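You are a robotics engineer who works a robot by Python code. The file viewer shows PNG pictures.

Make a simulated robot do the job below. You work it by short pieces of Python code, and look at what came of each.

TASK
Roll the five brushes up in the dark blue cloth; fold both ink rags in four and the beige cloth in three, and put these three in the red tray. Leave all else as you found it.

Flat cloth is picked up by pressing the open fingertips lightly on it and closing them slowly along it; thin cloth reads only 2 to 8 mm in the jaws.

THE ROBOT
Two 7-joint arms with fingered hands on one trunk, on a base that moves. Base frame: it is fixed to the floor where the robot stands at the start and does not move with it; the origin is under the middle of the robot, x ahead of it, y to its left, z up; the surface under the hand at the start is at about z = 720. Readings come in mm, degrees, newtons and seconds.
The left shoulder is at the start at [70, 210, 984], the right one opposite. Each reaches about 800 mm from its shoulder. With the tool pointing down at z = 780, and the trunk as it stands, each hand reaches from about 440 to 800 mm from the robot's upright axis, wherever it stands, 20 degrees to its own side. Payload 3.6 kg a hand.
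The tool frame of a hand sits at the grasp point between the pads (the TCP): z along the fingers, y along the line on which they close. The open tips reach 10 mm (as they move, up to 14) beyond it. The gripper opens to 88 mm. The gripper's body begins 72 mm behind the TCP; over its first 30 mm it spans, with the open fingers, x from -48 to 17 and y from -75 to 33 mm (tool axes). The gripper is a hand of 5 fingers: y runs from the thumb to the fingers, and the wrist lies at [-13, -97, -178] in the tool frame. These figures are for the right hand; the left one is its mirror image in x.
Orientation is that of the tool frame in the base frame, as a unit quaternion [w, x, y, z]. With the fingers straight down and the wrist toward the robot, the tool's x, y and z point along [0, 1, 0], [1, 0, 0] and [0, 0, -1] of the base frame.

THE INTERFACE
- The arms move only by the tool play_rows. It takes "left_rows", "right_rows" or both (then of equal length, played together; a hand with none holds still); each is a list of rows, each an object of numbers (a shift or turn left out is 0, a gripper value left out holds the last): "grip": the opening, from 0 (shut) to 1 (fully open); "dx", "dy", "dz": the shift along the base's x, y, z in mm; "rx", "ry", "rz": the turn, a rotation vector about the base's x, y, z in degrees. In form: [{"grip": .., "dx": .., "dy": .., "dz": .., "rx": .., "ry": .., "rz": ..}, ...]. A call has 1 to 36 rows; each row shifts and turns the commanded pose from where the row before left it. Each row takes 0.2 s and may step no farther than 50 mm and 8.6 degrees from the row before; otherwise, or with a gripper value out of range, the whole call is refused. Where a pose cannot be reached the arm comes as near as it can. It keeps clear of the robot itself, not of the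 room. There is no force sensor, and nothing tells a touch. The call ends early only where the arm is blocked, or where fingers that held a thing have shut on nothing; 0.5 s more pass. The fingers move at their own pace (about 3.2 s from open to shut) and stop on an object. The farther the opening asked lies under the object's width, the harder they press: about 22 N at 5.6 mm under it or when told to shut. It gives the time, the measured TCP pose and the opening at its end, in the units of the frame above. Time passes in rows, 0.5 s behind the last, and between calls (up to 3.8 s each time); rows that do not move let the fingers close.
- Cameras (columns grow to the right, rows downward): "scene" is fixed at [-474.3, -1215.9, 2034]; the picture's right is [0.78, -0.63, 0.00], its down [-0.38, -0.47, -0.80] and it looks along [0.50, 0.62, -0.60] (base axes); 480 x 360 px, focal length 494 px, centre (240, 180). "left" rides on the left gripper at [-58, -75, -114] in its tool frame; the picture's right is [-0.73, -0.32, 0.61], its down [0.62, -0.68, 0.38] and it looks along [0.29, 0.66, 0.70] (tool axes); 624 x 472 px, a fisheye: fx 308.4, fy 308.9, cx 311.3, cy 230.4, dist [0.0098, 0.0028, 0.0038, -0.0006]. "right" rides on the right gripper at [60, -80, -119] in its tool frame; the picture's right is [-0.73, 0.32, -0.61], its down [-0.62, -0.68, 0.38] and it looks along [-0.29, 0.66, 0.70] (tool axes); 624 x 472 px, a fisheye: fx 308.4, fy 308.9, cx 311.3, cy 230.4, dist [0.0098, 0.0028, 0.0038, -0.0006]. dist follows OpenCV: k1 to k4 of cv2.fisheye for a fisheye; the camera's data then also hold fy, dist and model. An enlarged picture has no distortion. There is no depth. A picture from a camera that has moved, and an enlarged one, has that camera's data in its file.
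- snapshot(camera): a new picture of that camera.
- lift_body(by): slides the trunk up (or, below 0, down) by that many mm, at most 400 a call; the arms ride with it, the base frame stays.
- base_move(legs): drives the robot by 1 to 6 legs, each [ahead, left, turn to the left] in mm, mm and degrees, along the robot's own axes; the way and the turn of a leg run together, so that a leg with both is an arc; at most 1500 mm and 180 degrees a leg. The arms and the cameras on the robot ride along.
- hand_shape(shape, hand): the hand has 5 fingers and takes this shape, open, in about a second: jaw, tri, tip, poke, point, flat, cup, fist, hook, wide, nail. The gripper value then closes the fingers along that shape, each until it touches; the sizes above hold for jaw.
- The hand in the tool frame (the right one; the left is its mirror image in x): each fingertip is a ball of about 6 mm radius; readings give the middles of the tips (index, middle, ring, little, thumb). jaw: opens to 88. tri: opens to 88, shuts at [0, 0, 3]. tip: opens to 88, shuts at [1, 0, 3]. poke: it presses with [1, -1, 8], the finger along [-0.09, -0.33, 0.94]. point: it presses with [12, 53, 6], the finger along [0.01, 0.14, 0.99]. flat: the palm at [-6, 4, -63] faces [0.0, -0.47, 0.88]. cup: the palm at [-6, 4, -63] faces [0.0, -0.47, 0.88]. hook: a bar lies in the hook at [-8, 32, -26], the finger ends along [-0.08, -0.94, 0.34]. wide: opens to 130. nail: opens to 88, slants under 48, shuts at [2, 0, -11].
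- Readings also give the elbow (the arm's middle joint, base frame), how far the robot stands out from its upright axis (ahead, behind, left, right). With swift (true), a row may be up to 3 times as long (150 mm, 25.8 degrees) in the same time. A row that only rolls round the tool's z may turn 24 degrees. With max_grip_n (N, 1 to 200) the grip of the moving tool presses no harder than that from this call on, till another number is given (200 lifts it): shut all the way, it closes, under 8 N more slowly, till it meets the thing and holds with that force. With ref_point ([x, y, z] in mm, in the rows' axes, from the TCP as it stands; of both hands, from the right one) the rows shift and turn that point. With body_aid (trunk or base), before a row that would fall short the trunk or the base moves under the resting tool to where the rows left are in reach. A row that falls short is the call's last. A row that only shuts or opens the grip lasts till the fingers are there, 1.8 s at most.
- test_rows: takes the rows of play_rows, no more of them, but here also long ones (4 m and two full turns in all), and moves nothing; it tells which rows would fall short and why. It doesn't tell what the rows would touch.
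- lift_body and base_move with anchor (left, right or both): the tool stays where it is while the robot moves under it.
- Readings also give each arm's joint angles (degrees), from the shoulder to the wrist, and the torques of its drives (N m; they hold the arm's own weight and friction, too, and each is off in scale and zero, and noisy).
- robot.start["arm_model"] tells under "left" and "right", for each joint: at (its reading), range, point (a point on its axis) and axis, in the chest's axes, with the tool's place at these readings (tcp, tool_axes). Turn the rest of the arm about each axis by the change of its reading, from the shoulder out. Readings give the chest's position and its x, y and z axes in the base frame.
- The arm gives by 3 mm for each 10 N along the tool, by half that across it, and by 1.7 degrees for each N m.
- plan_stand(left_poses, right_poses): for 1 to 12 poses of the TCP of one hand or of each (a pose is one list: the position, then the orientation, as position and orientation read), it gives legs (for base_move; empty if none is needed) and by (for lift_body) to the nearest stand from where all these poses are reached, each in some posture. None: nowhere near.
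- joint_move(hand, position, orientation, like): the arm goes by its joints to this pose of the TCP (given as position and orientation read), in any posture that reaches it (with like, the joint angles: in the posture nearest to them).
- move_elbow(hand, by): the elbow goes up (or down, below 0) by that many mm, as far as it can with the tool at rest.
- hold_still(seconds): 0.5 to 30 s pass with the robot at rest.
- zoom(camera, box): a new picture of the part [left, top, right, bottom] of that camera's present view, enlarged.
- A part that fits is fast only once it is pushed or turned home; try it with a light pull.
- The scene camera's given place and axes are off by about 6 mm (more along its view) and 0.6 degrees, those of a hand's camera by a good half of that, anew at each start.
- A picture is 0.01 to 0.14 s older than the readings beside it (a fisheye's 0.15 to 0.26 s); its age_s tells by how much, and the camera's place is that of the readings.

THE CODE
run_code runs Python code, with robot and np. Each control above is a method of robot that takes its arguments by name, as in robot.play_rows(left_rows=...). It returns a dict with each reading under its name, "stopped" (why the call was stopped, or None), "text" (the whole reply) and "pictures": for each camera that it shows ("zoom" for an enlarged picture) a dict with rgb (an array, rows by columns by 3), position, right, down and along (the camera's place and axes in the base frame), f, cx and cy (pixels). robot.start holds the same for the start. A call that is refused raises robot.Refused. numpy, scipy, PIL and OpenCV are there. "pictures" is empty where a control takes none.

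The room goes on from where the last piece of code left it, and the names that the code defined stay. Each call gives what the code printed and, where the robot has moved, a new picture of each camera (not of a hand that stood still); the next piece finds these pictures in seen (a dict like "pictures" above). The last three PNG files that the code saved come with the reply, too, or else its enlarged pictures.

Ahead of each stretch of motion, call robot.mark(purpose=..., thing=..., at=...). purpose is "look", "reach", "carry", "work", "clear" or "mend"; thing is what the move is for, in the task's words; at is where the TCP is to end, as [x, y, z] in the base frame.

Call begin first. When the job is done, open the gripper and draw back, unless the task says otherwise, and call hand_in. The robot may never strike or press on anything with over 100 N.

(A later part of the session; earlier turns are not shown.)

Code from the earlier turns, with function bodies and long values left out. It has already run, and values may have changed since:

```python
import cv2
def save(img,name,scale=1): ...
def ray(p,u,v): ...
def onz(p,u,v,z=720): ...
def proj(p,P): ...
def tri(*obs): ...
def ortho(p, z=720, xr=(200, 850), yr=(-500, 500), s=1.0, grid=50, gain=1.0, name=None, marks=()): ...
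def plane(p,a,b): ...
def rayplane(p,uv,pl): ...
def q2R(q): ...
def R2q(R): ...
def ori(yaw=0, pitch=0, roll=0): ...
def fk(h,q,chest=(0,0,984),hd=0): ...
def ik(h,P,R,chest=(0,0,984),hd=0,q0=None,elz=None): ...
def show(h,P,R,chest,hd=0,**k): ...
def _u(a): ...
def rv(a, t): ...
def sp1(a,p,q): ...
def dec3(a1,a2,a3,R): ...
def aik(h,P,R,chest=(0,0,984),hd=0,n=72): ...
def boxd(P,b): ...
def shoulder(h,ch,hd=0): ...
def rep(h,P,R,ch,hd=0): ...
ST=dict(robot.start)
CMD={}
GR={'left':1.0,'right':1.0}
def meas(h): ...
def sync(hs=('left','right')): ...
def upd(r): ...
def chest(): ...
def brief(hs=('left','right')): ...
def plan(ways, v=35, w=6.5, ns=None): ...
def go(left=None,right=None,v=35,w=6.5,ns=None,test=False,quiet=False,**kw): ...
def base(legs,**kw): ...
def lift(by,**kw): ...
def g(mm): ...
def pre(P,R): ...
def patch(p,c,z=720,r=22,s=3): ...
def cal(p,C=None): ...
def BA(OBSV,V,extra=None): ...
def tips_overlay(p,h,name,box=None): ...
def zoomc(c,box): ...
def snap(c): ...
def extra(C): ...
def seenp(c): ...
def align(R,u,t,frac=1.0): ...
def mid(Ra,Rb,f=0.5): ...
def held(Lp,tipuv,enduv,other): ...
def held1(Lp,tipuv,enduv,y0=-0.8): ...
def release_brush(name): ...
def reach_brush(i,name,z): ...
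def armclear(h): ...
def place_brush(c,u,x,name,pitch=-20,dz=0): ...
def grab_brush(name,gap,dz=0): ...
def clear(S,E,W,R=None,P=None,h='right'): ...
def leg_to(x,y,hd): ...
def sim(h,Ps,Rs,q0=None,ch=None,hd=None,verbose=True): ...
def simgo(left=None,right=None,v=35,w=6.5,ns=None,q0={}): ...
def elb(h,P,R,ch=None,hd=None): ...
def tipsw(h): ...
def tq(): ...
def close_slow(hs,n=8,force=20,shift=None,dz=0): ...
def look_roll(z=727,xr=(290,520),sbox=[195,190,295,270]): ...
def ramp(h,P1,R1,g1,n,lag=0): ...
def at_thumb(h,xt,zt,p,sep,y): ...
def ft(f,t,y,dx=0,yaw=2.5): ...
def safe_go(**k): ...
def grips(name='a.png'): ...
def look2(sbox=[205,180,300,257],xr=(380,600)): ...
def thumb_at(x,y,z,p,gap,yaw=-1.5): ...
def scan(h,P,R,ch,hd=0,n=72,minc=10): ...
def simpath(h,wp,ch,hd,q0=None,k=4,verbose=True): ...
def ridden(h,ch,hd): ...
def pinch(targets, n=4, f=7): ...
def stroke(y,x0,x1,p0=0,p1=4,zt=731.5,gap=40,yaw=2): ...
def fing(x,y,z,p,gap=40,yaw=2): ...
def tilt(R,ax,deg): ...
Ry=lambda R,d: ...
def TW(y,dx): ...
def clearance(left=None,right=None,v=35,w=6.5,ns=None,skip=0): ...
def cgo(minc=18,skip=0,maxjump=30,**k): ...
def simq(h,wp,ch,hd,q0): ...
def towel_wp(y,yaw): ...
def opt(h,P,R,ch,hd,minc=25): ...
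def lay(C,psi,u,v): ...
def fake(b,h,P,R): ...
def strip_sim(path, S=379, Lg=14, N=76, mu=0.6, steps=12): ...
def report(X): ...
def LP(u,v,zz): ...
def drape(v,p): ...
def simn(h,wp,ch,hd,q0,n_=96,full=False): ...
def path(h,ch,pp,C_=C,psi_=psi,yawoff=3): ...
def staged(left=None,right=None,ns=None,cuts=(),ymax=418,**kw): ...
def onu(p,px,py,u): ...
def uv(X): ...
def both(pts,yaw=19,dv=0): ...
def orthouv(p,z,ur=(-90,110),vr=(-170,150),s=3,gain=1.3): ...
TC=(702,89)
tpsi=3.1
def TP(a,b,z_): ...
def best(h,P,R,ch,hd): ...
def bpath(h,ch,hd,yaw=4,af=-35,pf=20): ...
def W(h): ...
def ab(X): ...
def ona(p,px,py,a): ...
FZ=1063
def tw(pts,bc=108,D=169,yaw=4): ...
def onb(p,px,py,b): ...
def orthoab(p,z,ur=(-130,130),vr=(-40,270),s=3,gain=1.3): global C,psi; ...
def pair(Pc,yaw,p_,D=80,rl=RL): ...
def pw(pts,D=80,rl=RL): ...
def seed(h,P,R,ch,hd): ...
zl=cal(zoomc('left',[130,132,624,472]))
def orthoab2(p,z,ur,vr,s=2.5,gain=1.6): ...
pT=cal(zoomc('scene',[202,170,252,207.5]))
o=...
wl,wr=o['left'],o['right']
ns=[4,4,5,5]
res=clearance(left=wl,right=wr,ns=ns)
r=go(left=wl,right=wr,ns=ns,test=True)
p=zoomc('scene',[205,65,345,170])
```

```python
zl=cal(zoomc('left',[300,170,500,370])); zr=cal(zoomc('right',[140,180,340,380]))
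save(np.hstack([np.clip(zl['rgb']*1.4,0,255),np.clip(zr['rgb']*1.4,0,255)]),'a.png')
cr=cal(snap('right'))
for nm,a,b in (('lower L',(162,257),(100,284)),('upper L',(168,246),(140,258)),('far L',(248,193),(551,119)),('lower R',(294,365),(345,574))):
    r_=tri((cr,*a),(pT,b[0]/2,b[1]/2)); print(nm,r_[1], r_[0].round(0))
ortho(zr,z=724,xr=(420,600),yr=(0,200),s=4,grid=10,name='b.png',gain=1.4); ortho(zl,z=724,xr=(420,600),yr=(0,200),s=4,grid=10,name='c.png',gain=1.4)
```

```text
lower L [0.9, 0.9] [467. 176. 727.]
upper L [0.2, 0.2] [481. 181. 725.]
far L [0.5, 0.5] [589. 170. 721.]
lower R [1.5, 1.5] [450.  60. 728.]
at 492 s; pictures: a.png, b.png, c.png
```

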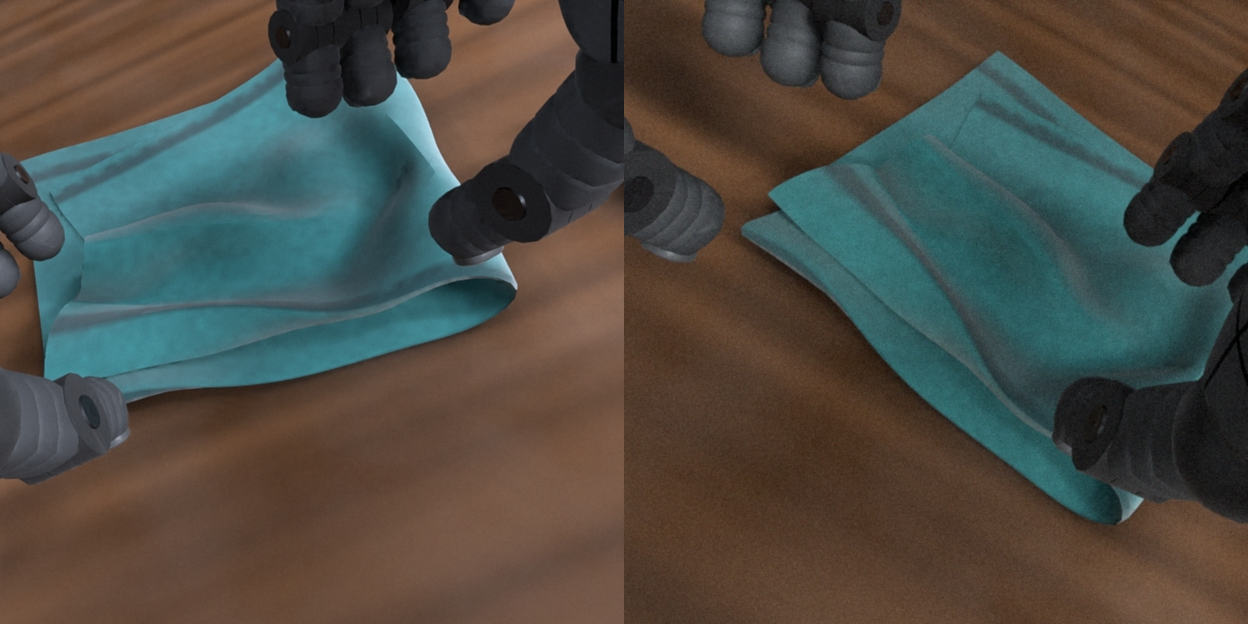

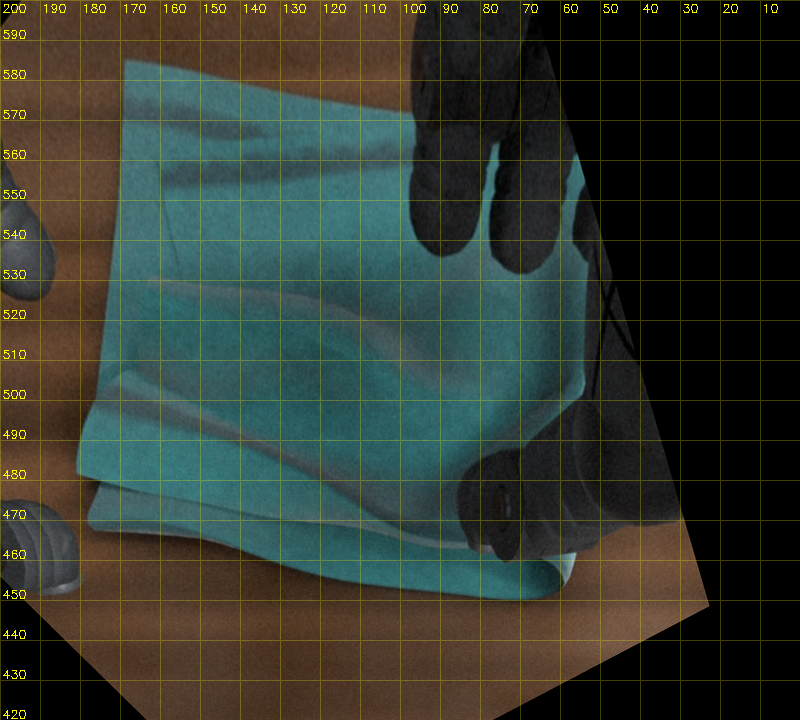

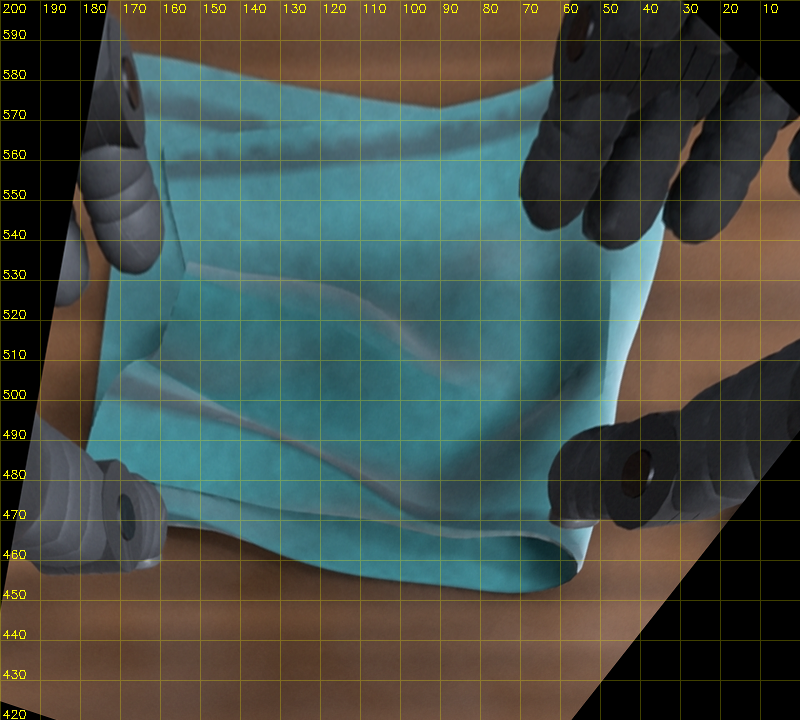

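```python
wl=[((445,235,800),ori(3,8,-20),g(30)),((440,262,800),ori(3,6,-20),g(30))]
wr=[((505,108,772),ori(-3,2,5),g(60)),((515,117,752),ori(-5,0.5,0),g(60))]
ns=[4,3]
res=clearance(left=wl,right=wr,ns=ns); r=go(left=wl,right=wr,ns=ns,test=True)
assert all(c>=25 and j<=35 for c,m,j in res.values()) and 'every row is in reach' in r['text']
turn=[((515,117,731),ori(-5,0.5,0),None),((497,135,731),ori(25,0.5,0),None),((470,141,731),ori(60,0.5,0),None),((440,137,731),ori(92,0.5,0),None)]
clearance(right=wr+turn,ns=[4,3,2,4,5,5]); go(right=wr+turn,ns=[4,3,2,4,5,5],test=True)
robot.mark(purpose='reach',thing='teal ink rag',at=[515,117,731])
safe_go(left=wl,right=wr,ns=ns)
print(tipsw('right').round(1).tolist())
```

```text
left worst (20, 'lwall', 7, (137, 420, 1159)) margin 54 jump 4 end (20, 'lwall') (137, 420, 1159) [ -4.  42. -45.  79. -34.  -9. 104.]
right worst (-999, 'unreachable', 5, (0, 0, 0)) margin 0 jump 17 end (-999, 'unreachable') (0, 0, 0) [ 25. -19. -59.  21. -40. -34.  97.]
n 7 max step 23 ["right hand would fall short: row 3, 4, 5, 6, 7 (row 3: the arm would meet the robot's body; short by 7.0 mm and 2.0 degrees; the last pose is in reach with the trunk moved by -150.0 mm; with body_aid the robot looks for a place from which the rows are in reach)"]
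Traceback (most recent call last):
  File "code249", line 5, in <module>
    assert all(c>=25 and j<=35 for c,m,j in res.values()) and 'every row is in reach' in r['text']
           ^^^^^^^^^^^^^^^^^^^^^^^^^^^^^^^^^^^^^^^^^^^^^^^^^^^^^^^^^^^^^^^^^^^^^^^^^^^^^^^^^^^^^^^
AssertionError
at 492 s; pictures: scene
```

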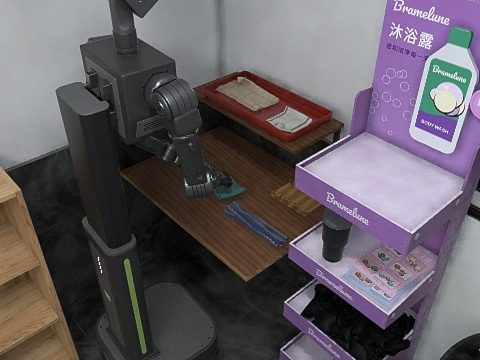

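```python
wr=[((440,20,805),ori(3,8,20),g(30)),((432,-15,808),ori(3,6,20),g(30))]
for y0 in (-50,-60,-70):
    wl=[((500,130,778),ori(y0*0.65,3,-6),g(60)),((515,113,757),ori(y0,0.5,0),g(60))]
    turn=[((515,113,731),ori(y0,0.5,0),None),((497,132,731),ori(y0+30,0.5,0),None),((470,139,731),ori(y0+65,0.5,0),None),((440,135,731),ori(y0+97,0.5,0),None)]
    print(y0); clearance(left=wl+turn,right=wr+[(None,None,None)]*4,ns=[5,3,2,4,5,5]); go(left=wl+turn,right=wr+[(None,None,None)]*4,ns=[5,3,2,4,5,5],test=True)
```

```text
-50
left worst (72, 'lwall', 2, (198, 368, 1134)) margin 18 jump 12 end (111, 'table') (204, 222, 1102) [ 10.   3. -52.  49. -31. -63. 115.]
right worst (161, 'table', 0, (189, -192, 1099)) margin 31 jump 4 end (188, 'table') (166, -289, 1111) [  5.  23. -60.  81. -29. -29.  90.]
n 24 max step 15 ['every row is in reach']
-60
left worst (-999, 'unreachable', 10, (0, 0, 0)) margin 0 jump 19 end (-999, 'unreachable') (0, 0, 0) [ 35.  11. -90.  28. -39.  20.  81.]
right worst (161, 'table', 0, (189, -192, 1099)) margin 31 jump 4 end (188, 'table') (166, -289, 1111) [  5.  23. -60.  81. -29. -29.  90.]
n 24 max step 15 ['every row is in reach']
-70
left worst (-999, 'unreachable', 9, (0, 0, 0)) margin 0 jump 13 end (-999, 'unreachable') (0, 0, 0) [  41.   13. -102.   31.  -30.   25.   75.]
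right worst (161, 'table', 0, (189, -192, 1099)) margin 31 jump 4 end (188, 'table') (166, -289, 1111) [  5.  23. -60.  81. -29. -29.  90.]
n 24 max step 15 ['left hand would fall short: row 9, 10, 11 (row 9: the arm is stretched; short by 3.0 mm and 0.0 degrees; the last pose is in reach with the trunk moved by -100.0 mm; with body_aid the robot looks for a place from which the rows are in reach)']
at 492 s; pictures: scene
```

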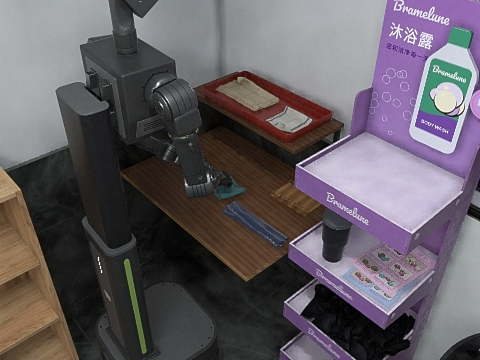

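```python
y0=-45
wr=[((440,5,805),ori(3,8,20),g(30)),((430,-45,808),ori(3,6,20),g(30))]
wl=[((498,134,778),ori(y0*0.65,3,-6),g(58)),((511,117,757),ori(y0,0.5,0),g(58))]
robot.mark(purpose='reach',thing='teal ink rag',at=[511,117,731])
cgo(left=wl,right=wr,ns=[5,3],minc=25)
cgo(left=[((511,117,730.5),None,None)],ns=[2],minc=25)
print(tipsw('left').round(1).tolist())
```

```text
left worst (71, 'lwall', 2, (197, 369, 1134)) margin 40 jump 10 end (103, 'shelf') (321, 307, 1172) [  41.   20. -107.   50.  -17.   -3.   86.]
right worst (161, 'table', 0, (189, -192, 1099)) margin 31 jump 4 end (185, 'stand_top') (165, -313, 1120) [  5.  28. -61.  83. -29. -27.  93.]
t 494.7 stopped None base [59.7, 20.2, -0.3] chest z 1401.5
left [511.5 117.5 756.6] off [ 0.5  0.5 -0.4] ang 0.2 gap 58.2 elb [317.0, 309.0, 1170.0] q [  40.   20. -105.   50.   -5.   -3.   72.]
right [430.  -44.6 807.7] off [ 0.   0.4 -0.3] ang 0.1 gap 29.9 elb [163.0, -312.0, 1121.0] q [  4.  28. -60.  83. -29. -27.  92.]
left worst (103, 'shelf', 0, (319, 307, 1170)) margin 31 jump 17 end (111, 'table') (307, 268, 1152) [  36.   13. -102.   33.    7.    6.   58.]
t 495.7 stopped None base [59.7, 20.2, -0.3] chest z 1401.7
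left [511.7 116.7 732.7] off [ 0.7 -0.3  2.2] ang 0.2 gap 58.2 elb [304.0, 273.0, 1151.0] q [ 36.  14. -99.  35.  -8.   5.  69.]
[[533.0, 88.7, 730.4], [544.1, 99.6, 729.5], [552.7, 108.0, 733.0], [560.0, 116.9, 742.6], [487.0, 142.7, 729.3]]
at 496 s; pictures: scene, right, left
```

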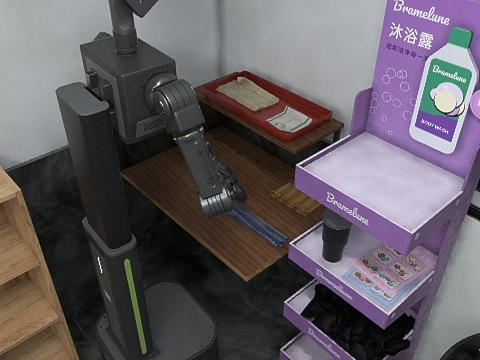

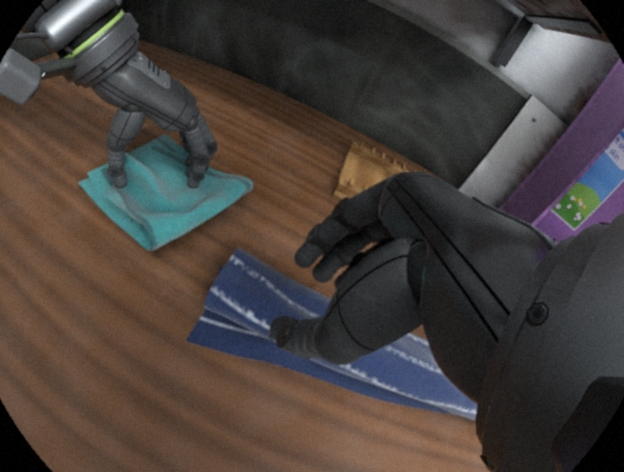

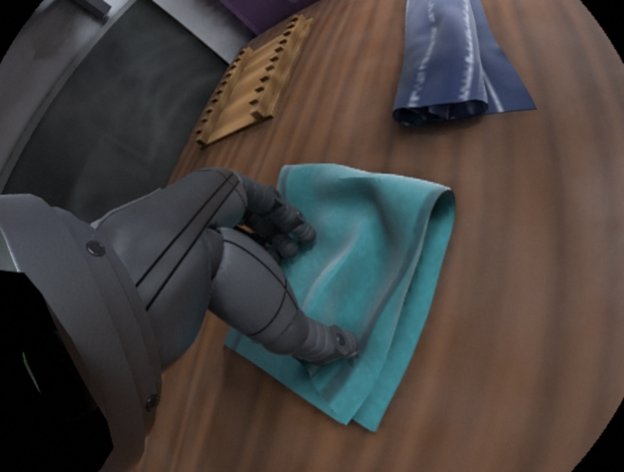

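```python
turn=[((495,134,729.5),ori(y0+28,0.5,0),None),((468,139,729.5),ori(y0+63,0.5,0),None),((438,130,729.5),ori(y0+96,0.5,0),None)]
r=go(left=turn,ns=[4,5,5],test=True); assert 'every row is in reach' in r['text']
robot.mark(purpose='work',thing='teal ink rag',at=[438,130,730])
cgo(left=turn,ns=[4,5,5],minc=25)
```

```text
n 14 max step 7 ['every row is in reach']
left worst (110, 'table', 1, (293, 282, 1146)) margin 17 jump 7 end (110, 'table') (209, 208, 1105) [ 11.   0. -52.  45. -31. -64. 118.]
t 499.1 stopped None base [59.7, 20.2, -0.3] chest z 1400.7
left [439.5 129.9 732.4] off [ 1.5 -0.1  2.9] ang 0.3 gap 34.3 elb [204.0, 210.0, 1103.0] q [ 10.   0. -50.  47. -32. -65. 117.]
at 499 s; pictures: scene, left
```

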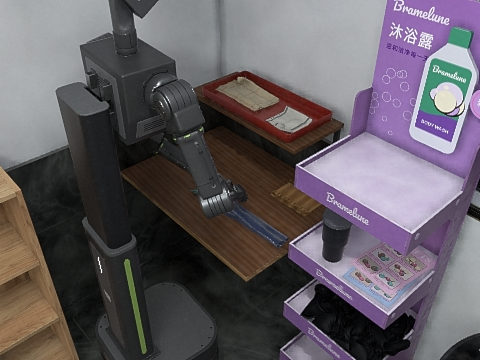

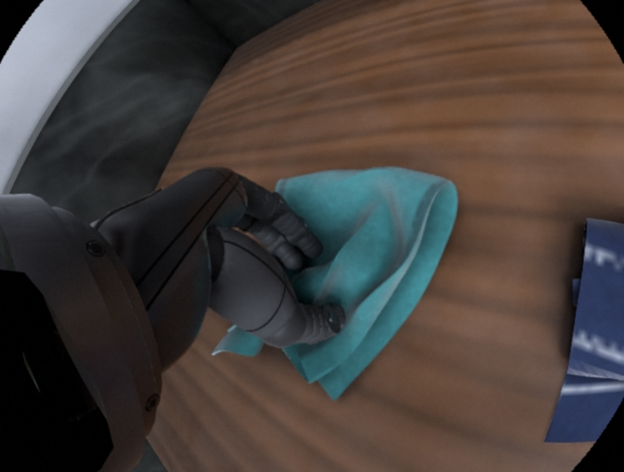

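```python
zr=cal(zoomc('right',[0,120,260,380])); zl=cal(zoomc('left',[200,140,480,420]))
save(np.hstack([np.clip(zl['rgb']*1.4,0,255),np.clip(zr['rgb']*1.4,0,255)]),'a.png'); print(tipsw('left').round(1).tolist())
```

```text
[[458.0, 144.7, 729.1], [448.6, 154.7, 729.6], [432.8, 158.2, 733.0], [423.4, 167.2, 742.5], [426.7, 115.0, 730.7]]
at 499 s; pictures: a.png
```

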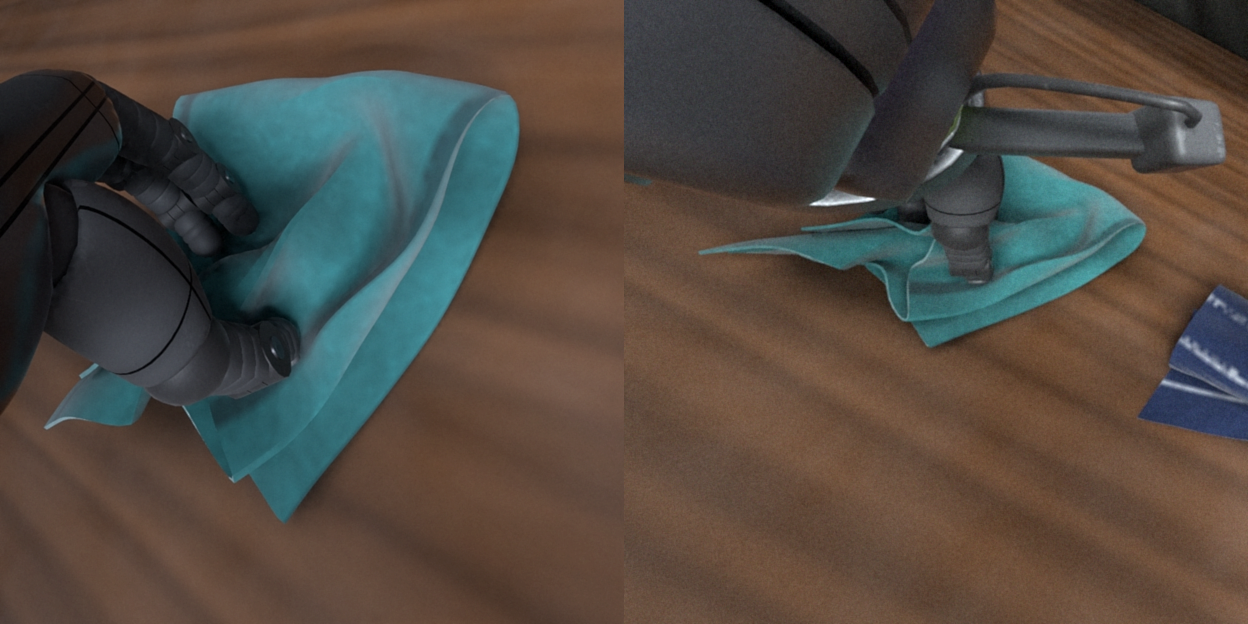

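```python
robot.mark(purpose='clear',thing='teal ink rag',at=[438,130,775])
go(left=[((438,130,736),None,None),((438,130,737),None,None)],ns=[2,3],quiet=True); print(ST['left_opening'] if 'left_opening' in ST else '')
o=pw([((470,128,805),2,5,g(30))],D=80,rl=20)
wl=[((442,140,785),ori(42,2,-4),g(45)),(o['left'][0][0]+np.array([-4,8,0]),ori(14,4,-15),g(34)),o['left'][0]]
wr=[((432,-35,808),ori(3,6,20),g(30)),((455,35,806),ori(2,5,20),g(30)),o['right'][0]]
ns=[2,4,3]
res=clearance(left=wl,right=wr,ns=ns); r=go(left=wl,right=wr,ns=ns,test=True)
assert all(c>=25 and j<=35 for c,m,j in res.values()) and 'every row is in reach' in r['text']
robot.mark(purpose='reach',thing='teal ink rag',at=list(map(float,wl[-1][0])))
safe_go(left=wl,right=wr,ns=ns)
```

```text
left worst (53, 'lwall', 9, (183, 387, 1141)) margin 12 jump 15 end (53, 'lwall') (183, 387, 1141) [  8.  35. -59.  80. -24. -22.  98.]
right worst (169, 'shelf', 9, (211, -192, 1104)) margin 28 jump 4 end (169, 'shelf') (211, -192, 1104) [ 13.   5. -62.  63. -29. -32.  90.]
n 9 max step 30 ['every row is in reach']
t 503.5 stopped None base [59.7, 20.2, -0.3] chest z 1400.8
left [468.5 169.4 804.2] off [-0.1  1.4 -0.8] ang 0.2 gap 29.4 elb [181.0, 387.0, 1141.0] q [  8.  35. -59.  80. -24. -22.  98.]
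right [471.5  88.9 805.1] off [0.1 0.9 0.1] ang 0.3 gap 29.9 elb [210.0, -193.0, 1104.0] q [ 13.   5. -63.  64. -29. -32.  90.]
at 503 s; pictures: scene, right, left
```

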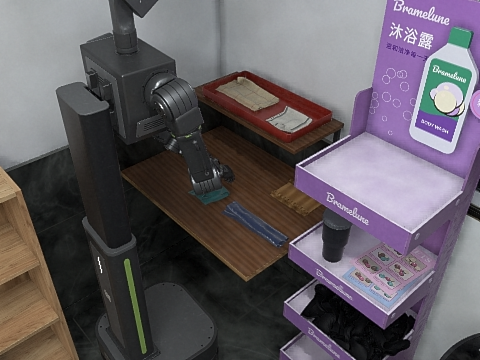

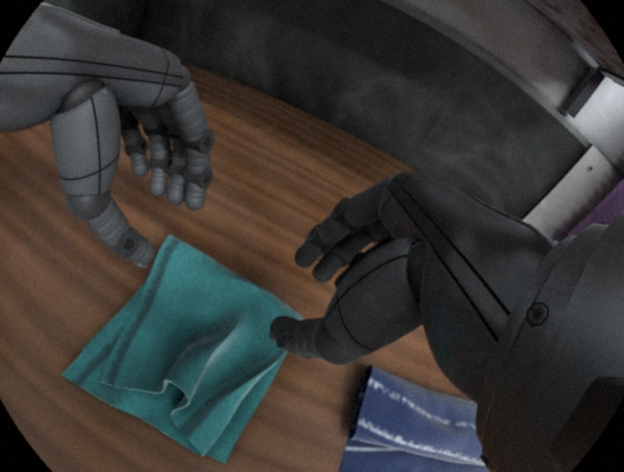

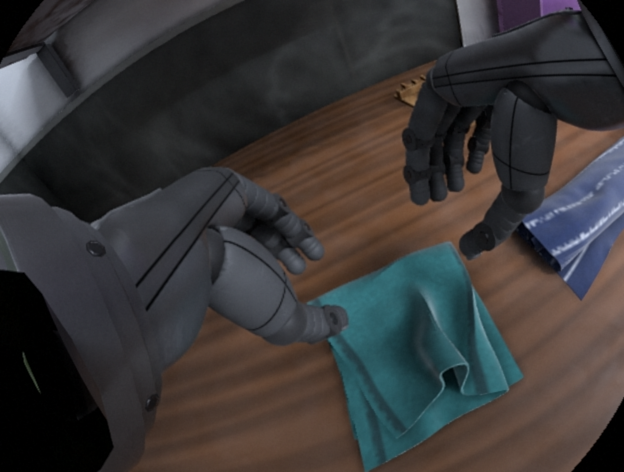

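```python
zl=cal(zoomc('left',[295,222,545,472])); zr=cal(zoomc('right',[55,222,305,472]))
save(np.hstack([np.clip(zl['rgb']*1.4,0,255),np.clip(zr['rgb']*1.4,0,255)]),'a.png')
a_=ortho(zl,z=734,xr=(340,540),yr=(40,230),s=3,grid=10,gain=1.4); b_=ortho(zr,z=734,xr=(340,540),yr=(40,230),s=3,grid=10,gain=1.4); save(np.hstack([a_,b_]),'b.png')
```

```text
at 503 s; pictures: a.png, b.png
```

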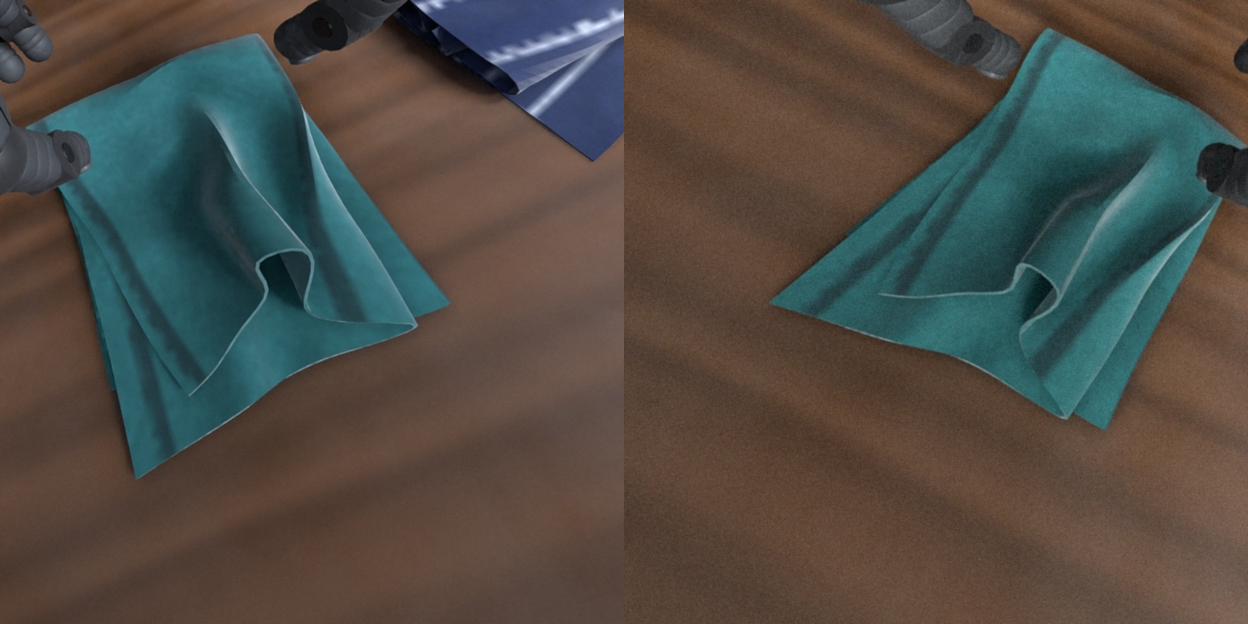

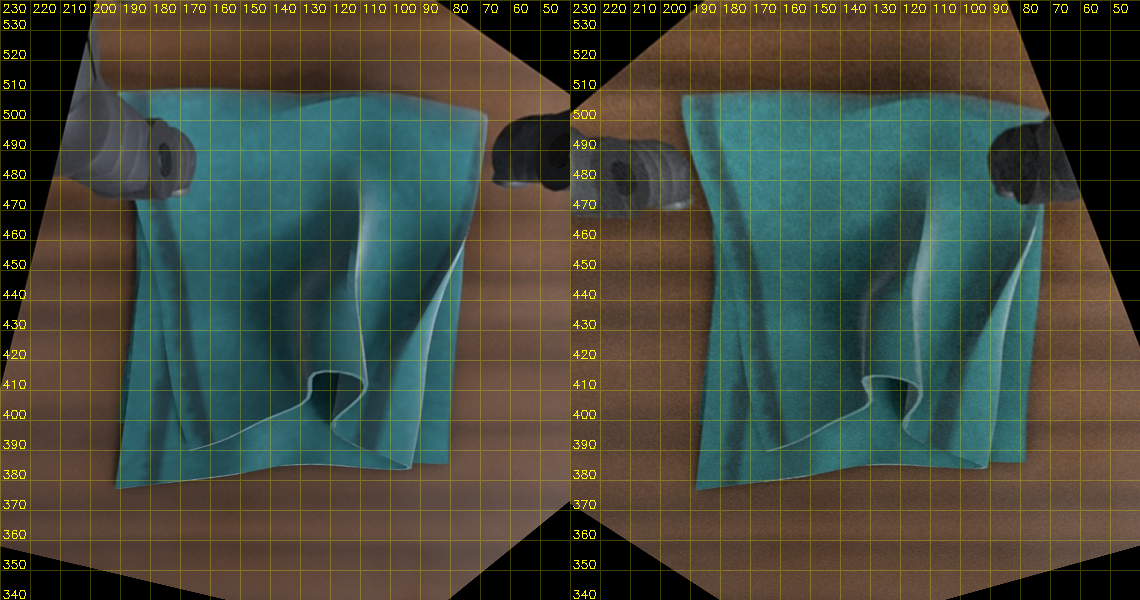

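```python
wl=[((497,167,760),ori(0,2,-20),None),((498,167,734),ori(0,0,-20),None)]; wr=[((494,90,760),ori(0,2,20),None),((495,90,734),ori(0,0,20),None)]
res=clearance(left=wl,right=wr,ns=[3,2]); r=go(left=wl,right=wr,ns=[3,2],test=True)
assert all(c>=25 and j<=35 for c,m,j in res.values()) and 'every row is in reach' in r['text']
robot.mark(purpose='reach',thing='teal ink rag',at=wl[-1][0])
safe_go(left=wl,right=wr,ns=[3,2])
print(tipsw('left').round(1).tolist(),tipsw('right').round(1).tolist())
```

```text
left worst (53, 'lwall', 0, (183, 387, 1141)) margin 44 jump 7 end (124, 'lwall') (233, 316, 1124) [ 17.  21. -61.  46. -21.  -4.  94.]
right worst (-999, 'unreachable', 5, (0, 0, 0)) margin 0 jump 16 end (-999, 'unreachable') (0, 0, 0) [ 22. -11. -58.  22. -53. -14. 117.]
n 5 max step 21 ["right hand would fall short: row 5 (row 5: the arm would meet the robot's body; short by 13.0 mm and 1.0 degrees; the last pose is in reach with the trunk moved by -100.0 mm; with body_aid the robot looks for a place from which the rows are in reach)"]
Traceback (most recent call last):
  File "code256", line 3, in <module>
    assert all(c>=25 and j<=35 for c,m,j in res.values()) and 'every row is in reach' in r['text']
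           ^^^^^^^^^^^^^^^^^^^^^^^^^^^^^^^^^^^^^^^^^^^^^^^^^^^^^^^^^^^^^^^^^^^^^^^^^^^^^^^^^^^^^^^
AssertionError
at 503 s; pictures: scene
```

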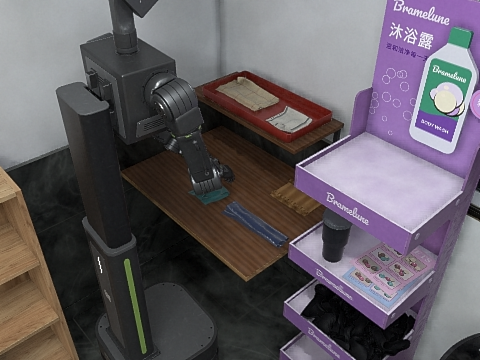

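```python
wl=[((498,167,800),ori(0,0,-20),None)]; wr=[((495,90,800),ori(0,0,20),None)]
r=go(left=wl,right=wr,ns=[2],test=True); assert 'every row is in reach' in r['text']
robot.mark(purpose='reach',thing='teal ink rag',at=[498,167,734])
cgo(left=wl,right=wr,ns=[2],minc=25)
lift(-58)
wl=[((498.5,167.5,734),ori(0,0,-20),None)]; wr=[((495.5,90.5,734),ori(0,0,20),None)]
r=go(left=wl,right=wr,ns=[1],test=True); assert 'every row is in reach' in r['text']
cgo(left=wl,right=wr,ns=[1],minc=25)
print(tipsw('left').round(1).tolist(),tipsw('right').round(1).tolist())
```

```text
n 2 max step 15 ['every row is in reach']
left worst (53, 'lwall', 0, (183, 387, 1141)) margin 58 jump 9 end (56, 'lwall') (236, 384, 1156) [ 21.  35. -72.  73.  -7. -20.  93.]
right worst (135, 'shelf', 2, (237, -176, 1113)) margin 25 jump 6 end (135, 'shelf') (237, -176, 1113) [ 18.   2. -62.  56. -17. -32.  85.]
t 504.5 stopped None base [59.7, 20.2, -0.3] chest z 1400.8
left [498.6 168.3 799.8] off [ 0.6  1.3 -0.2] ang 0.3 gap 29.4 elb [232.0, 385.1, 1155.0] q [ 20.  35. -70.  73.  -7. -19.  92.]
right [495.4  90.9 799.5] off [ 0.4  0.9 -0.5] ang 0.1 gap 29.9 elb [237.0, -177.0, 1113.0] q [ 18.   2. -63.  57. -18. -32.  86.]
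t 505.8 stopped None base [59.7, 20.2, -0.3] chest z 1343.1
left [498.9 168.2 742.1] off [0. 0. 0.] ang 0.0 gap 29.4 elb [234.0, 386.0, 1099.0] q [ 21.  36. -72.  73.  -8. -20.  94.]
right [495.5  91.2 742.3] off [0. 0. 0.] ang 0.0 gap 29.9 elb [240.0, -178.0, 1056.0] q [ 19.   3. -64.  57. -17. -32.  87.]
n 1 max step 8 ['every row is in reach']
left worst (56, 'lwall', 0, (235, 384, 1098)) margin 57 jump 3 end (62, 'lwall') (234, 378, 1094) [ 20.  34. -70.  70.  -7. -18.  92.]
right worst (125, 'table', 1, (241, -170, 1057)) margin 24 jump 3 end (125, 'table') (241, -170, 1057) [ 19.   1. -64.  53. -19. -30.  87.]
t 506.8 stopped None base [59.7, 20.2, -0.3] chest z 1343.3
left [498.9 167.8 735. ] off [0.4 0.3 1. ] ang 0.4 gap 29.4 elb [235.0, 379.1, 1095.0] q [ 21.  34. -72.  71.  -8. -19.  94.]
right [494.6  89.9 734.4] off [-0.9 -0.6  0.4] ang 0.3 gap 29.9 elb [240.0, -172.0, 1057.0] q [ 19.   1. -64.  54. -19. -31.  87.]
[[520.3, 161.7, 733.8], [520.2, 175.2, 729.1], [519.6, 189.2, 727.8], [521.8, 204.9, 732.8], [476.4, 166.4, 732.3]] [[515.7, 95.5, 733.2], [515.8, 82.5, 727.2], [517.2, 67.5, 727.2], [517.1, 52.5, 732.6], [473.1, 90.6, 732.6]]
at 507 s; pictures: scene, right, left
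```

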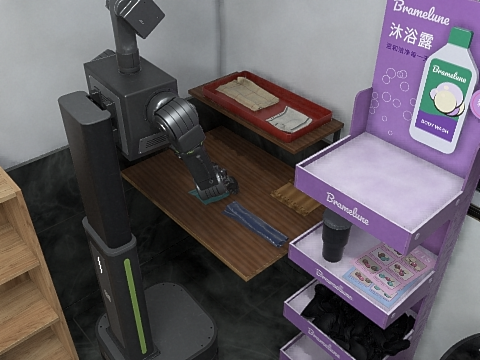

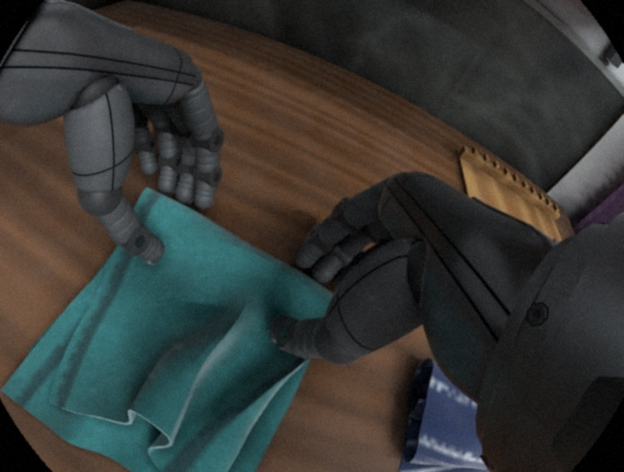

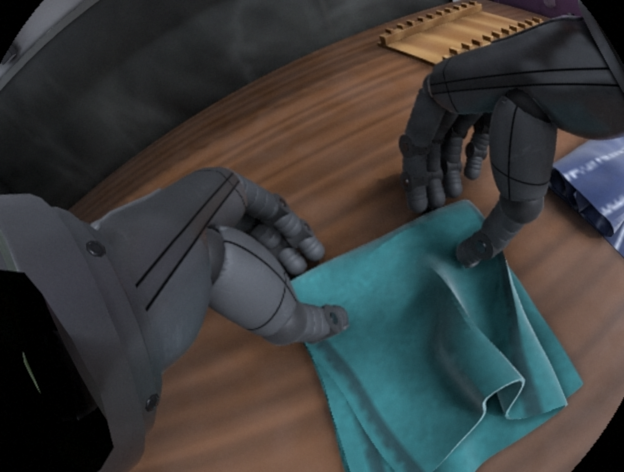

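```python
robot.mark(purpose='reach',thing='teal ink rag',at=[498,167,733])
r=robot.play_rows(left_rows=[dict(grip=0.0,dz=-1.0),dict(grip=0.0)],right_rows=[dict(grip=0.0,dz=-0.3),dict(grip=0.0)],max_grip_n=7); upd(r); GR['left']=GR['right']=0.0; sync(); brief()
robot.mark(purpose='carry',thing='teal ink rag',at=[488,168,812])
PL,PR=CMD['left'][0],CMD['right'][0]
cgo(left=[(PL+np.array([-8,0.5,20]),ori(0,5,-20),None)],right=[(PR+np.array([-7,-1,20]),ori(0,5,20),None)],ns=[2],minc=20,max_grip_n=10)
lift(57)
```

```text
t 507.9 stopped None base [59.7, 20.2, -0.3] chest z 1343.3
left [499.1 167.6 734.6] off [0. 0. 0.] ang 0.0 gap 6.9 elb [235.0, 379.1, 1095.0] q [ 21.  34. -72.  71.  -8. -19.  94.]
right [495.4  89.9 734.6] off [0. 0. 0.] ang 0.0 gap 6.9 elb [241.0, -171.9, 1057.0] q [ 19.   1. -64.  54. -18. -31.  87.]
left worst (50, 'lwall', 2, (208, 390, 1092)) margin 58 jump 5 end (50, 'lwall') (208, 390, 1092) [ 14.  36. -64.  78. -19. -20.  97.]
right worst (126, 'table', 0, (242, -170, 1058)) margin 26 jump 5 end (136, 'table') (221, -187, 1050) [ 15.   4. -62.  62. -27. -33.  90.]
t 509.2 stopped None base [59.6, 20.2, -0.3] chest z 1343.2
left [490.5 168.3 751.8] off [-0.6  0.2 -2.8] ang 0.7 gap 0.0 elb [206.0, 389.0, 1091.0] q [ 14.  36. -63.  78. -18. -20.  95.]
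right [488.7  89.6 753. ] off [ 0.3  0.7 -1.6] ang 0.3 gap 0.0 elb [220.0, -187.0, 1049.0] q [ 15.   4. -62.  62. -27. -33.  91.]
t 510.6 stopped None base [59.7, 20.2, -0.3] chest z 1400.2
left [490.2 168.  808.4] off [0. 0. 0.] ang 0.0 gap 0.0 elb [205.0, 389.0, 1147.0] q [ 14.  36. -63.  77. -18. -19.  95.]
right [488.6  89.1 809.5] off [0. 0. 0.] ang 0.0 gap 0.0 elb [221.0, -188.0, 1107.0] q [ 15.   4. -63.  62. -27. -33.  91.]
at 511 s; pictures: scene, right, left
```

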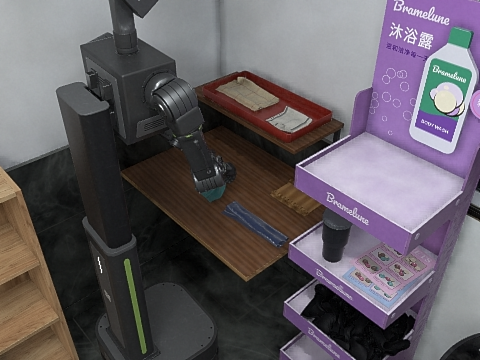

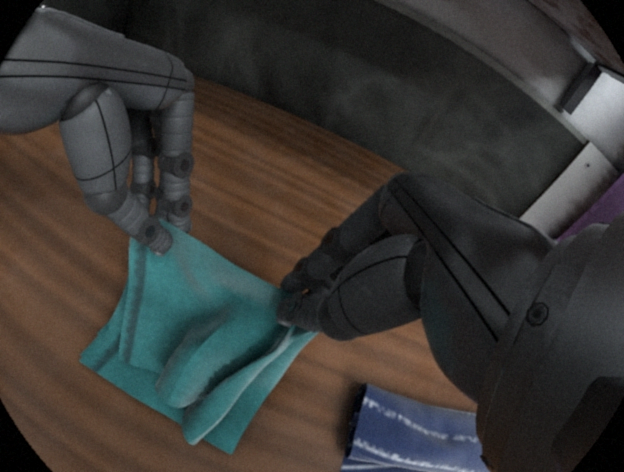

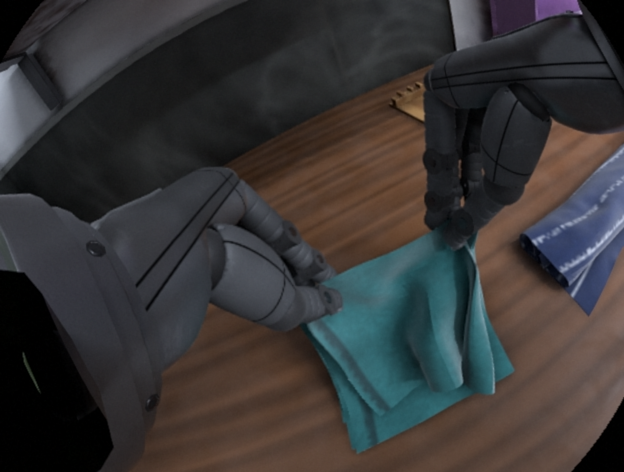

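```python
o=pw([((472,122,910),1,24),((472,100,1090),2,52),((505,78,1245),3,68),(TP(-88,-14,1262),3,62)],D=83,rl=20)
wl,wr=o['left'],o['right']; ns=[4,6,5,4]
res=clearance(left=wl,right=wr,ns=ns); r=go(left=wl,right=wr,ns=ns,test=True)
assert all(c>=25 and j<=35 for c,m,j in res.values()) and 'every row is in reach' in r['text']
robot.mark(purpose='carry',thing='teal ink rag',at=list(map(float,wl[-1][0])))
safe_go(left=wl,right=wr,ns=ns,max_grip_n=10)
zl=cal(zoomc('left',[330,232,570,472])); zr=cal(zoomc('right',[30,232,270,472]))
save(np.hstack([np.clip(zl['rgb']*1.9,0,255),np.clip(zr['rgb']*1.9,0,255)]),'a.png')
p=zoomc('scene',[215,45,315,120]); save(np.clip(p['rgb']*1.3,0,255),'b.png',2)
```

```text
left worst (23, 'lwall', 12, (91, 417, 1159)) margin 4 jump 9 end (53, 'lwall') (242, 387, 1160) [ 19.  34. -39. 125. -37. -41.  76.]
right worst (110, 'stand_top', 19, (290, -292, 1158)) margin 13 jump 8 end (110, 'stand_top') (290, -292, 1158) [ 30.  23. -52. 117. -39. -44.  77.]
n 19 max step 39 ['every row is in reach']
Traceback (most recent call last):
  File "code259", line 4, in <module>
    assert all(c>=25 and j<=35 for c,m,j in res.values()) and 'every row is in reach' in r['text']
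           ^^^^^^^^^^^^^^^^^^^^^^^^^^^^^^^^^^^^^^^^^^^^^^^^^^^^^^^^^^^^^^^^^^^^^^^^^^^^^^^^^^^^^^^
AssertionError
at 511 s; pictures: scene
```

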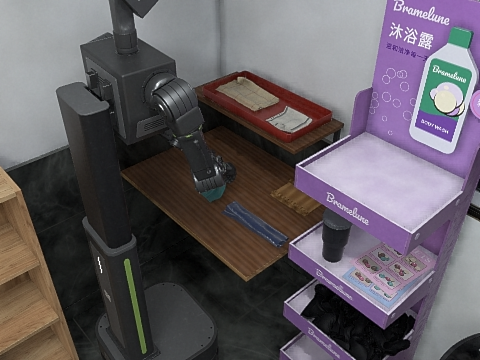

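```python
o=pw([((478,110,910),1,24),((482,50,1090),2,54),((515,35,1245),3,70),(TP(-88,-14,1262),3,63)],D=83,rl=20)
wl,wr=o['left'],o['right']; ns=[4,6,5,4]
res=clearance(left=wl,right=wr,ns=ns); r=go(left=wl,right=wr,ns=ns,test=True)
assert all(c>=25 and j<=35 for c,m,j in res.values()) and 'every row is in reach' in r['text']
robot.mark(purpose='carry',thing='teal ink rag',at=list(map(float,wl[-1][0])))
safe_go(left=wl,right=wr,ns=ns,max_grip_n=10)
zl=cal(zoomc('left',[330,232,570,472])); zr=cal(zoomc('right',[30,232,270,472]))
save(np.hstack([np.clip(zl['rgb']*1.9,0,255),np.clip(zr['rgb']*1.9,0,255)]),'a.png')
p=zoomc('scene',[215,45,315,120]); save(np.clip(p['rgb']*1.3,0,255),'b.png',2)
```

```text
left worst (38, 'lwall', 4, (129, 402, 1145)) margin 9 jump 9 end (53, 'lwall') (240, 387, 1159) [ 19.  34. -39. 124. -39. -40.  78.]
right worst (101, 'stand_top', 19, (299, -302, 1169)) margin 12 jump 8 end (101, 'stand_top') (299, -302, 1169) [ 33.  25. -56. 116. -42. -46.  82.]
n 19 max step 39 ['every row is in reach']
t 515.1 stopped None base [59.7, 20.2, -0.3] chest z 1400.3
left [ 612.4  111.3 1262.9] off [-0.3 -0.4  0.9] ang 0.5 gap 0.0 elb [234.0, 379.0, 1152.0] q [ 18.  32. -37. 125. -38. -39.  75.]
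right [ 616.8   29.1 1263. ] off [-0.3  0.3  1. ] ang 0.3 gap 0.0 elb [289.0, -294.0, 1159.0] q [ 30.  24. -52. 117. -42. -44.  78.]
at 517 s; pictures: scene, right, left, a.png, b.png
```

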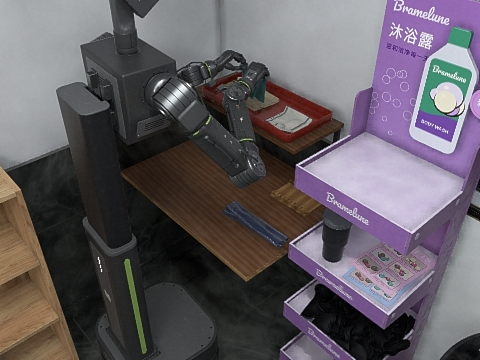

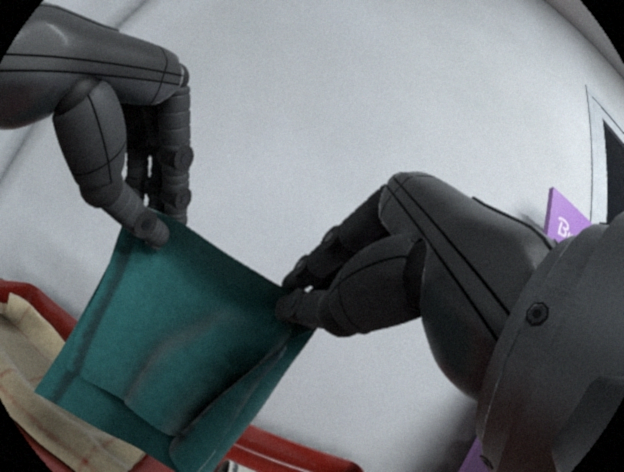

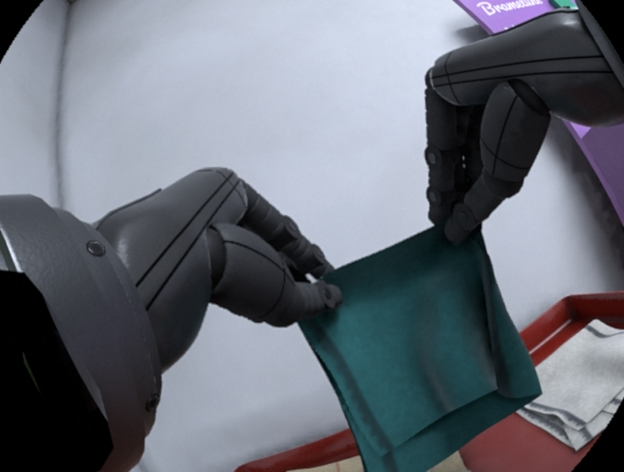

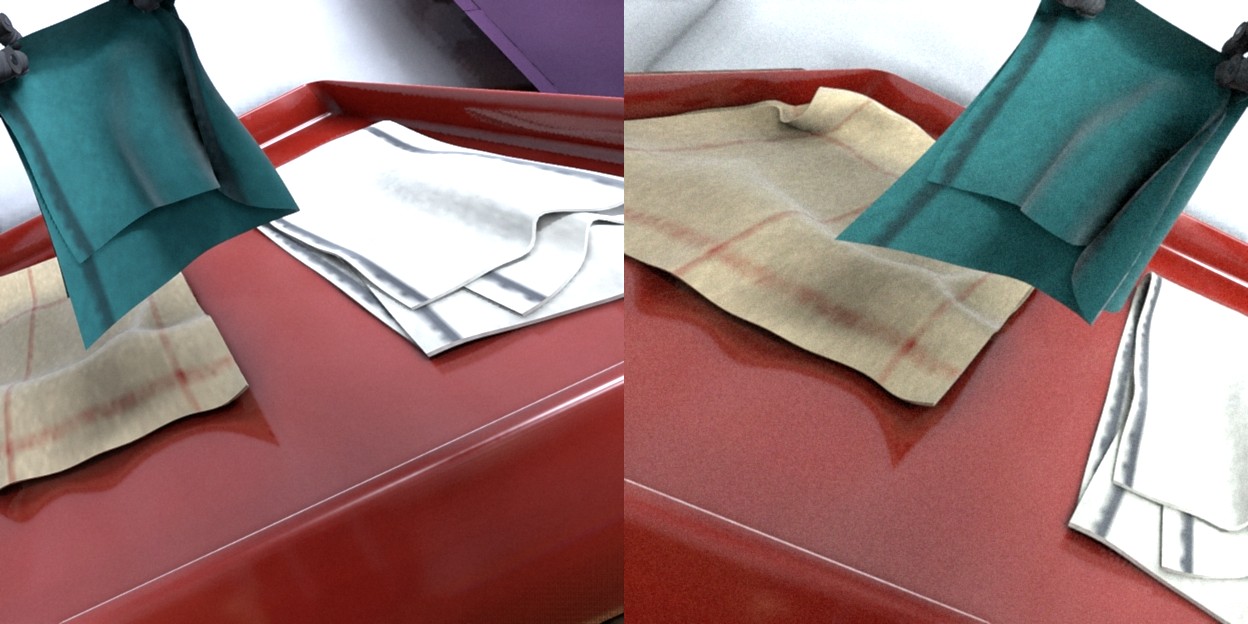

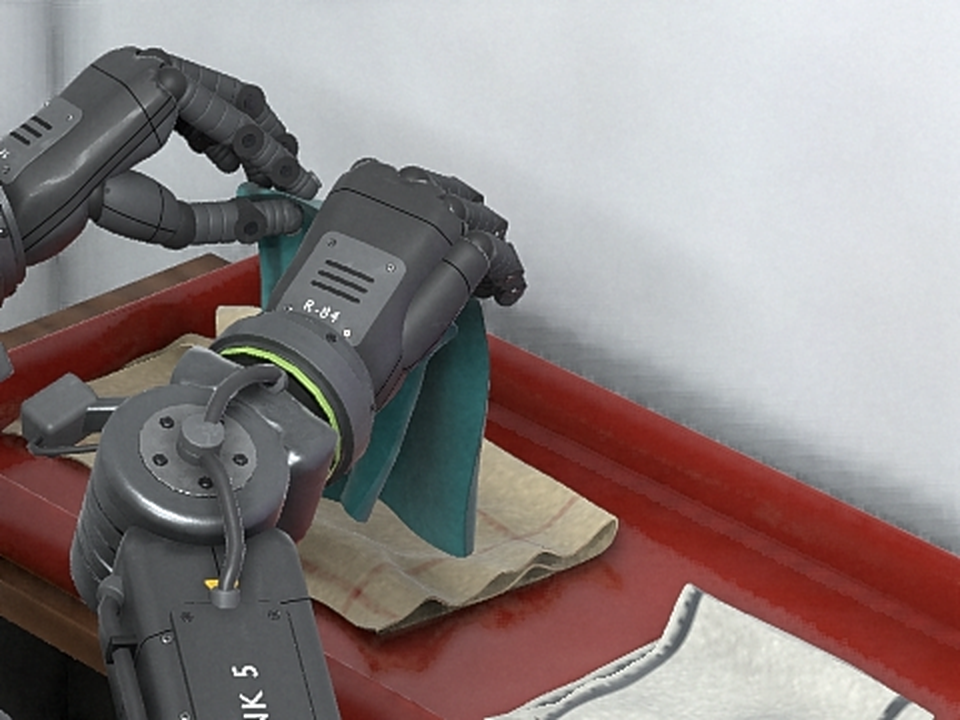

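```python
cp=cal(p)
for nm,a,b in (('ply1 L',(82,264),(928,181)),('ply2 L',(87,348),(835,238)),('top R',(299,211),(1091,324))):
    r_=tri((zl,*a),(zr,b[0]-624,b[1])); print(nm,r_[1], ab(r_[0]))
for nm,a,b in (('top R',(1091-624,324),(362,521)),('back R',(1116-624,312),(468,556))):
    r_=tri((zr,*a),(cp,b[0]/2,b[1]/2)); print(nm,r_[1], ab(r_[0]))
print('beige near R corner',[(r_[1],ab(r_[0])) for r_ in [tri((zl,248,386),(zr,935-624,405))]],'white near L',[(r_[1],ab(r_[0])) for r_ in [tri((zl,430,356),(zr,1070-624,525))]])
```

```text
ply1 L [1.5, 1.5] [ -93.8   35.6 1164.5]
ply2 L [1.7, 1.7] [-101.6   46.8 1143.1]
top R [2.1, 2.1] [-114.2  -47.3 1160.8]
top R [0.6, 0.6] [-112.7  -47.8 1156.4]
back R [0.7, 0.7] [ -65.1  -59.  1128.7]
beige near R corner [([2.0, 2.0], array([ -62.6,   -5.8, 1075.2]))] white near L [([1.9, 1.9], array([ -71.6,  -79. , 1067.7]))]
at 517 s; pictures: none, as the robot has not moved
```

```python
o=pw([(TP(-76,-20,FZ+152),3,44),(TP(-50,-20,FZ+129),3,38),(TP(-34,-20,FZ+110),3,33),(TP(6,-20,FZ+78),3,25),(TP(48,-20,FZ+48),3,16)],D=83,rl=20)
wl,wr=o['left'],o['right']; ns=[4,3,2,3,3]
res=clearance(left=wl,right=wr,ns=ns); r=go(left=wl,right=wr,ns=ns,test=True)
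assert all(c>=25 and j<=35 for c,m,j in res.values()) and 'every row is in reach' in r['text']
robot.mark(purpose='carry',thing='teal ink rag',at=list(map(float,wl[-1][0])))
safe_go(left=wl,right=wr,ns=ns,max_grip_n=10)
p=zoomc('scene',[235,70,315,130]); save(np.clip(p['rgb']*1.3,0,255),'a.png',2)
```

```text
left worst (53, 'lwall', 4, (266, 387, 1173)) margin 20 jump 7 end (84, 'shelf') (362, 338, 1229) [ 50.  25. -53.  77.  25. -45.  54.]
right worst (72, 'stand_top', 11, (358, -280, 1215)) margin 28 jump 8 end (86, 'shelf') (392, -234, 1246) [ 57.  13. -62.  65.  26. -41.  57.]
n 15 max step 18 ['every row is in reach']
t 521.5 stopped None base [59.7, 20.2, -0.3] chest z 1400.3
left [ 748.6  112.8 1111.8] off [-0.2 -0.3  0.8] ang 0.2 gap 0.0 elb [357.0, 336.0, 1222.0] q [ 48.  24. -50.  78.  24. -46.  53.]
right [ 753.    29.8 1111.9] off [-0.2 -0.4  0.9] ang 0.3 gap 0.0 elb [388.0, -235.0, 1241.0] q [ 56.  13. -60.  67.  24. -43.  56.]
at 521 s; pictures: scene, right, left, a.png
```

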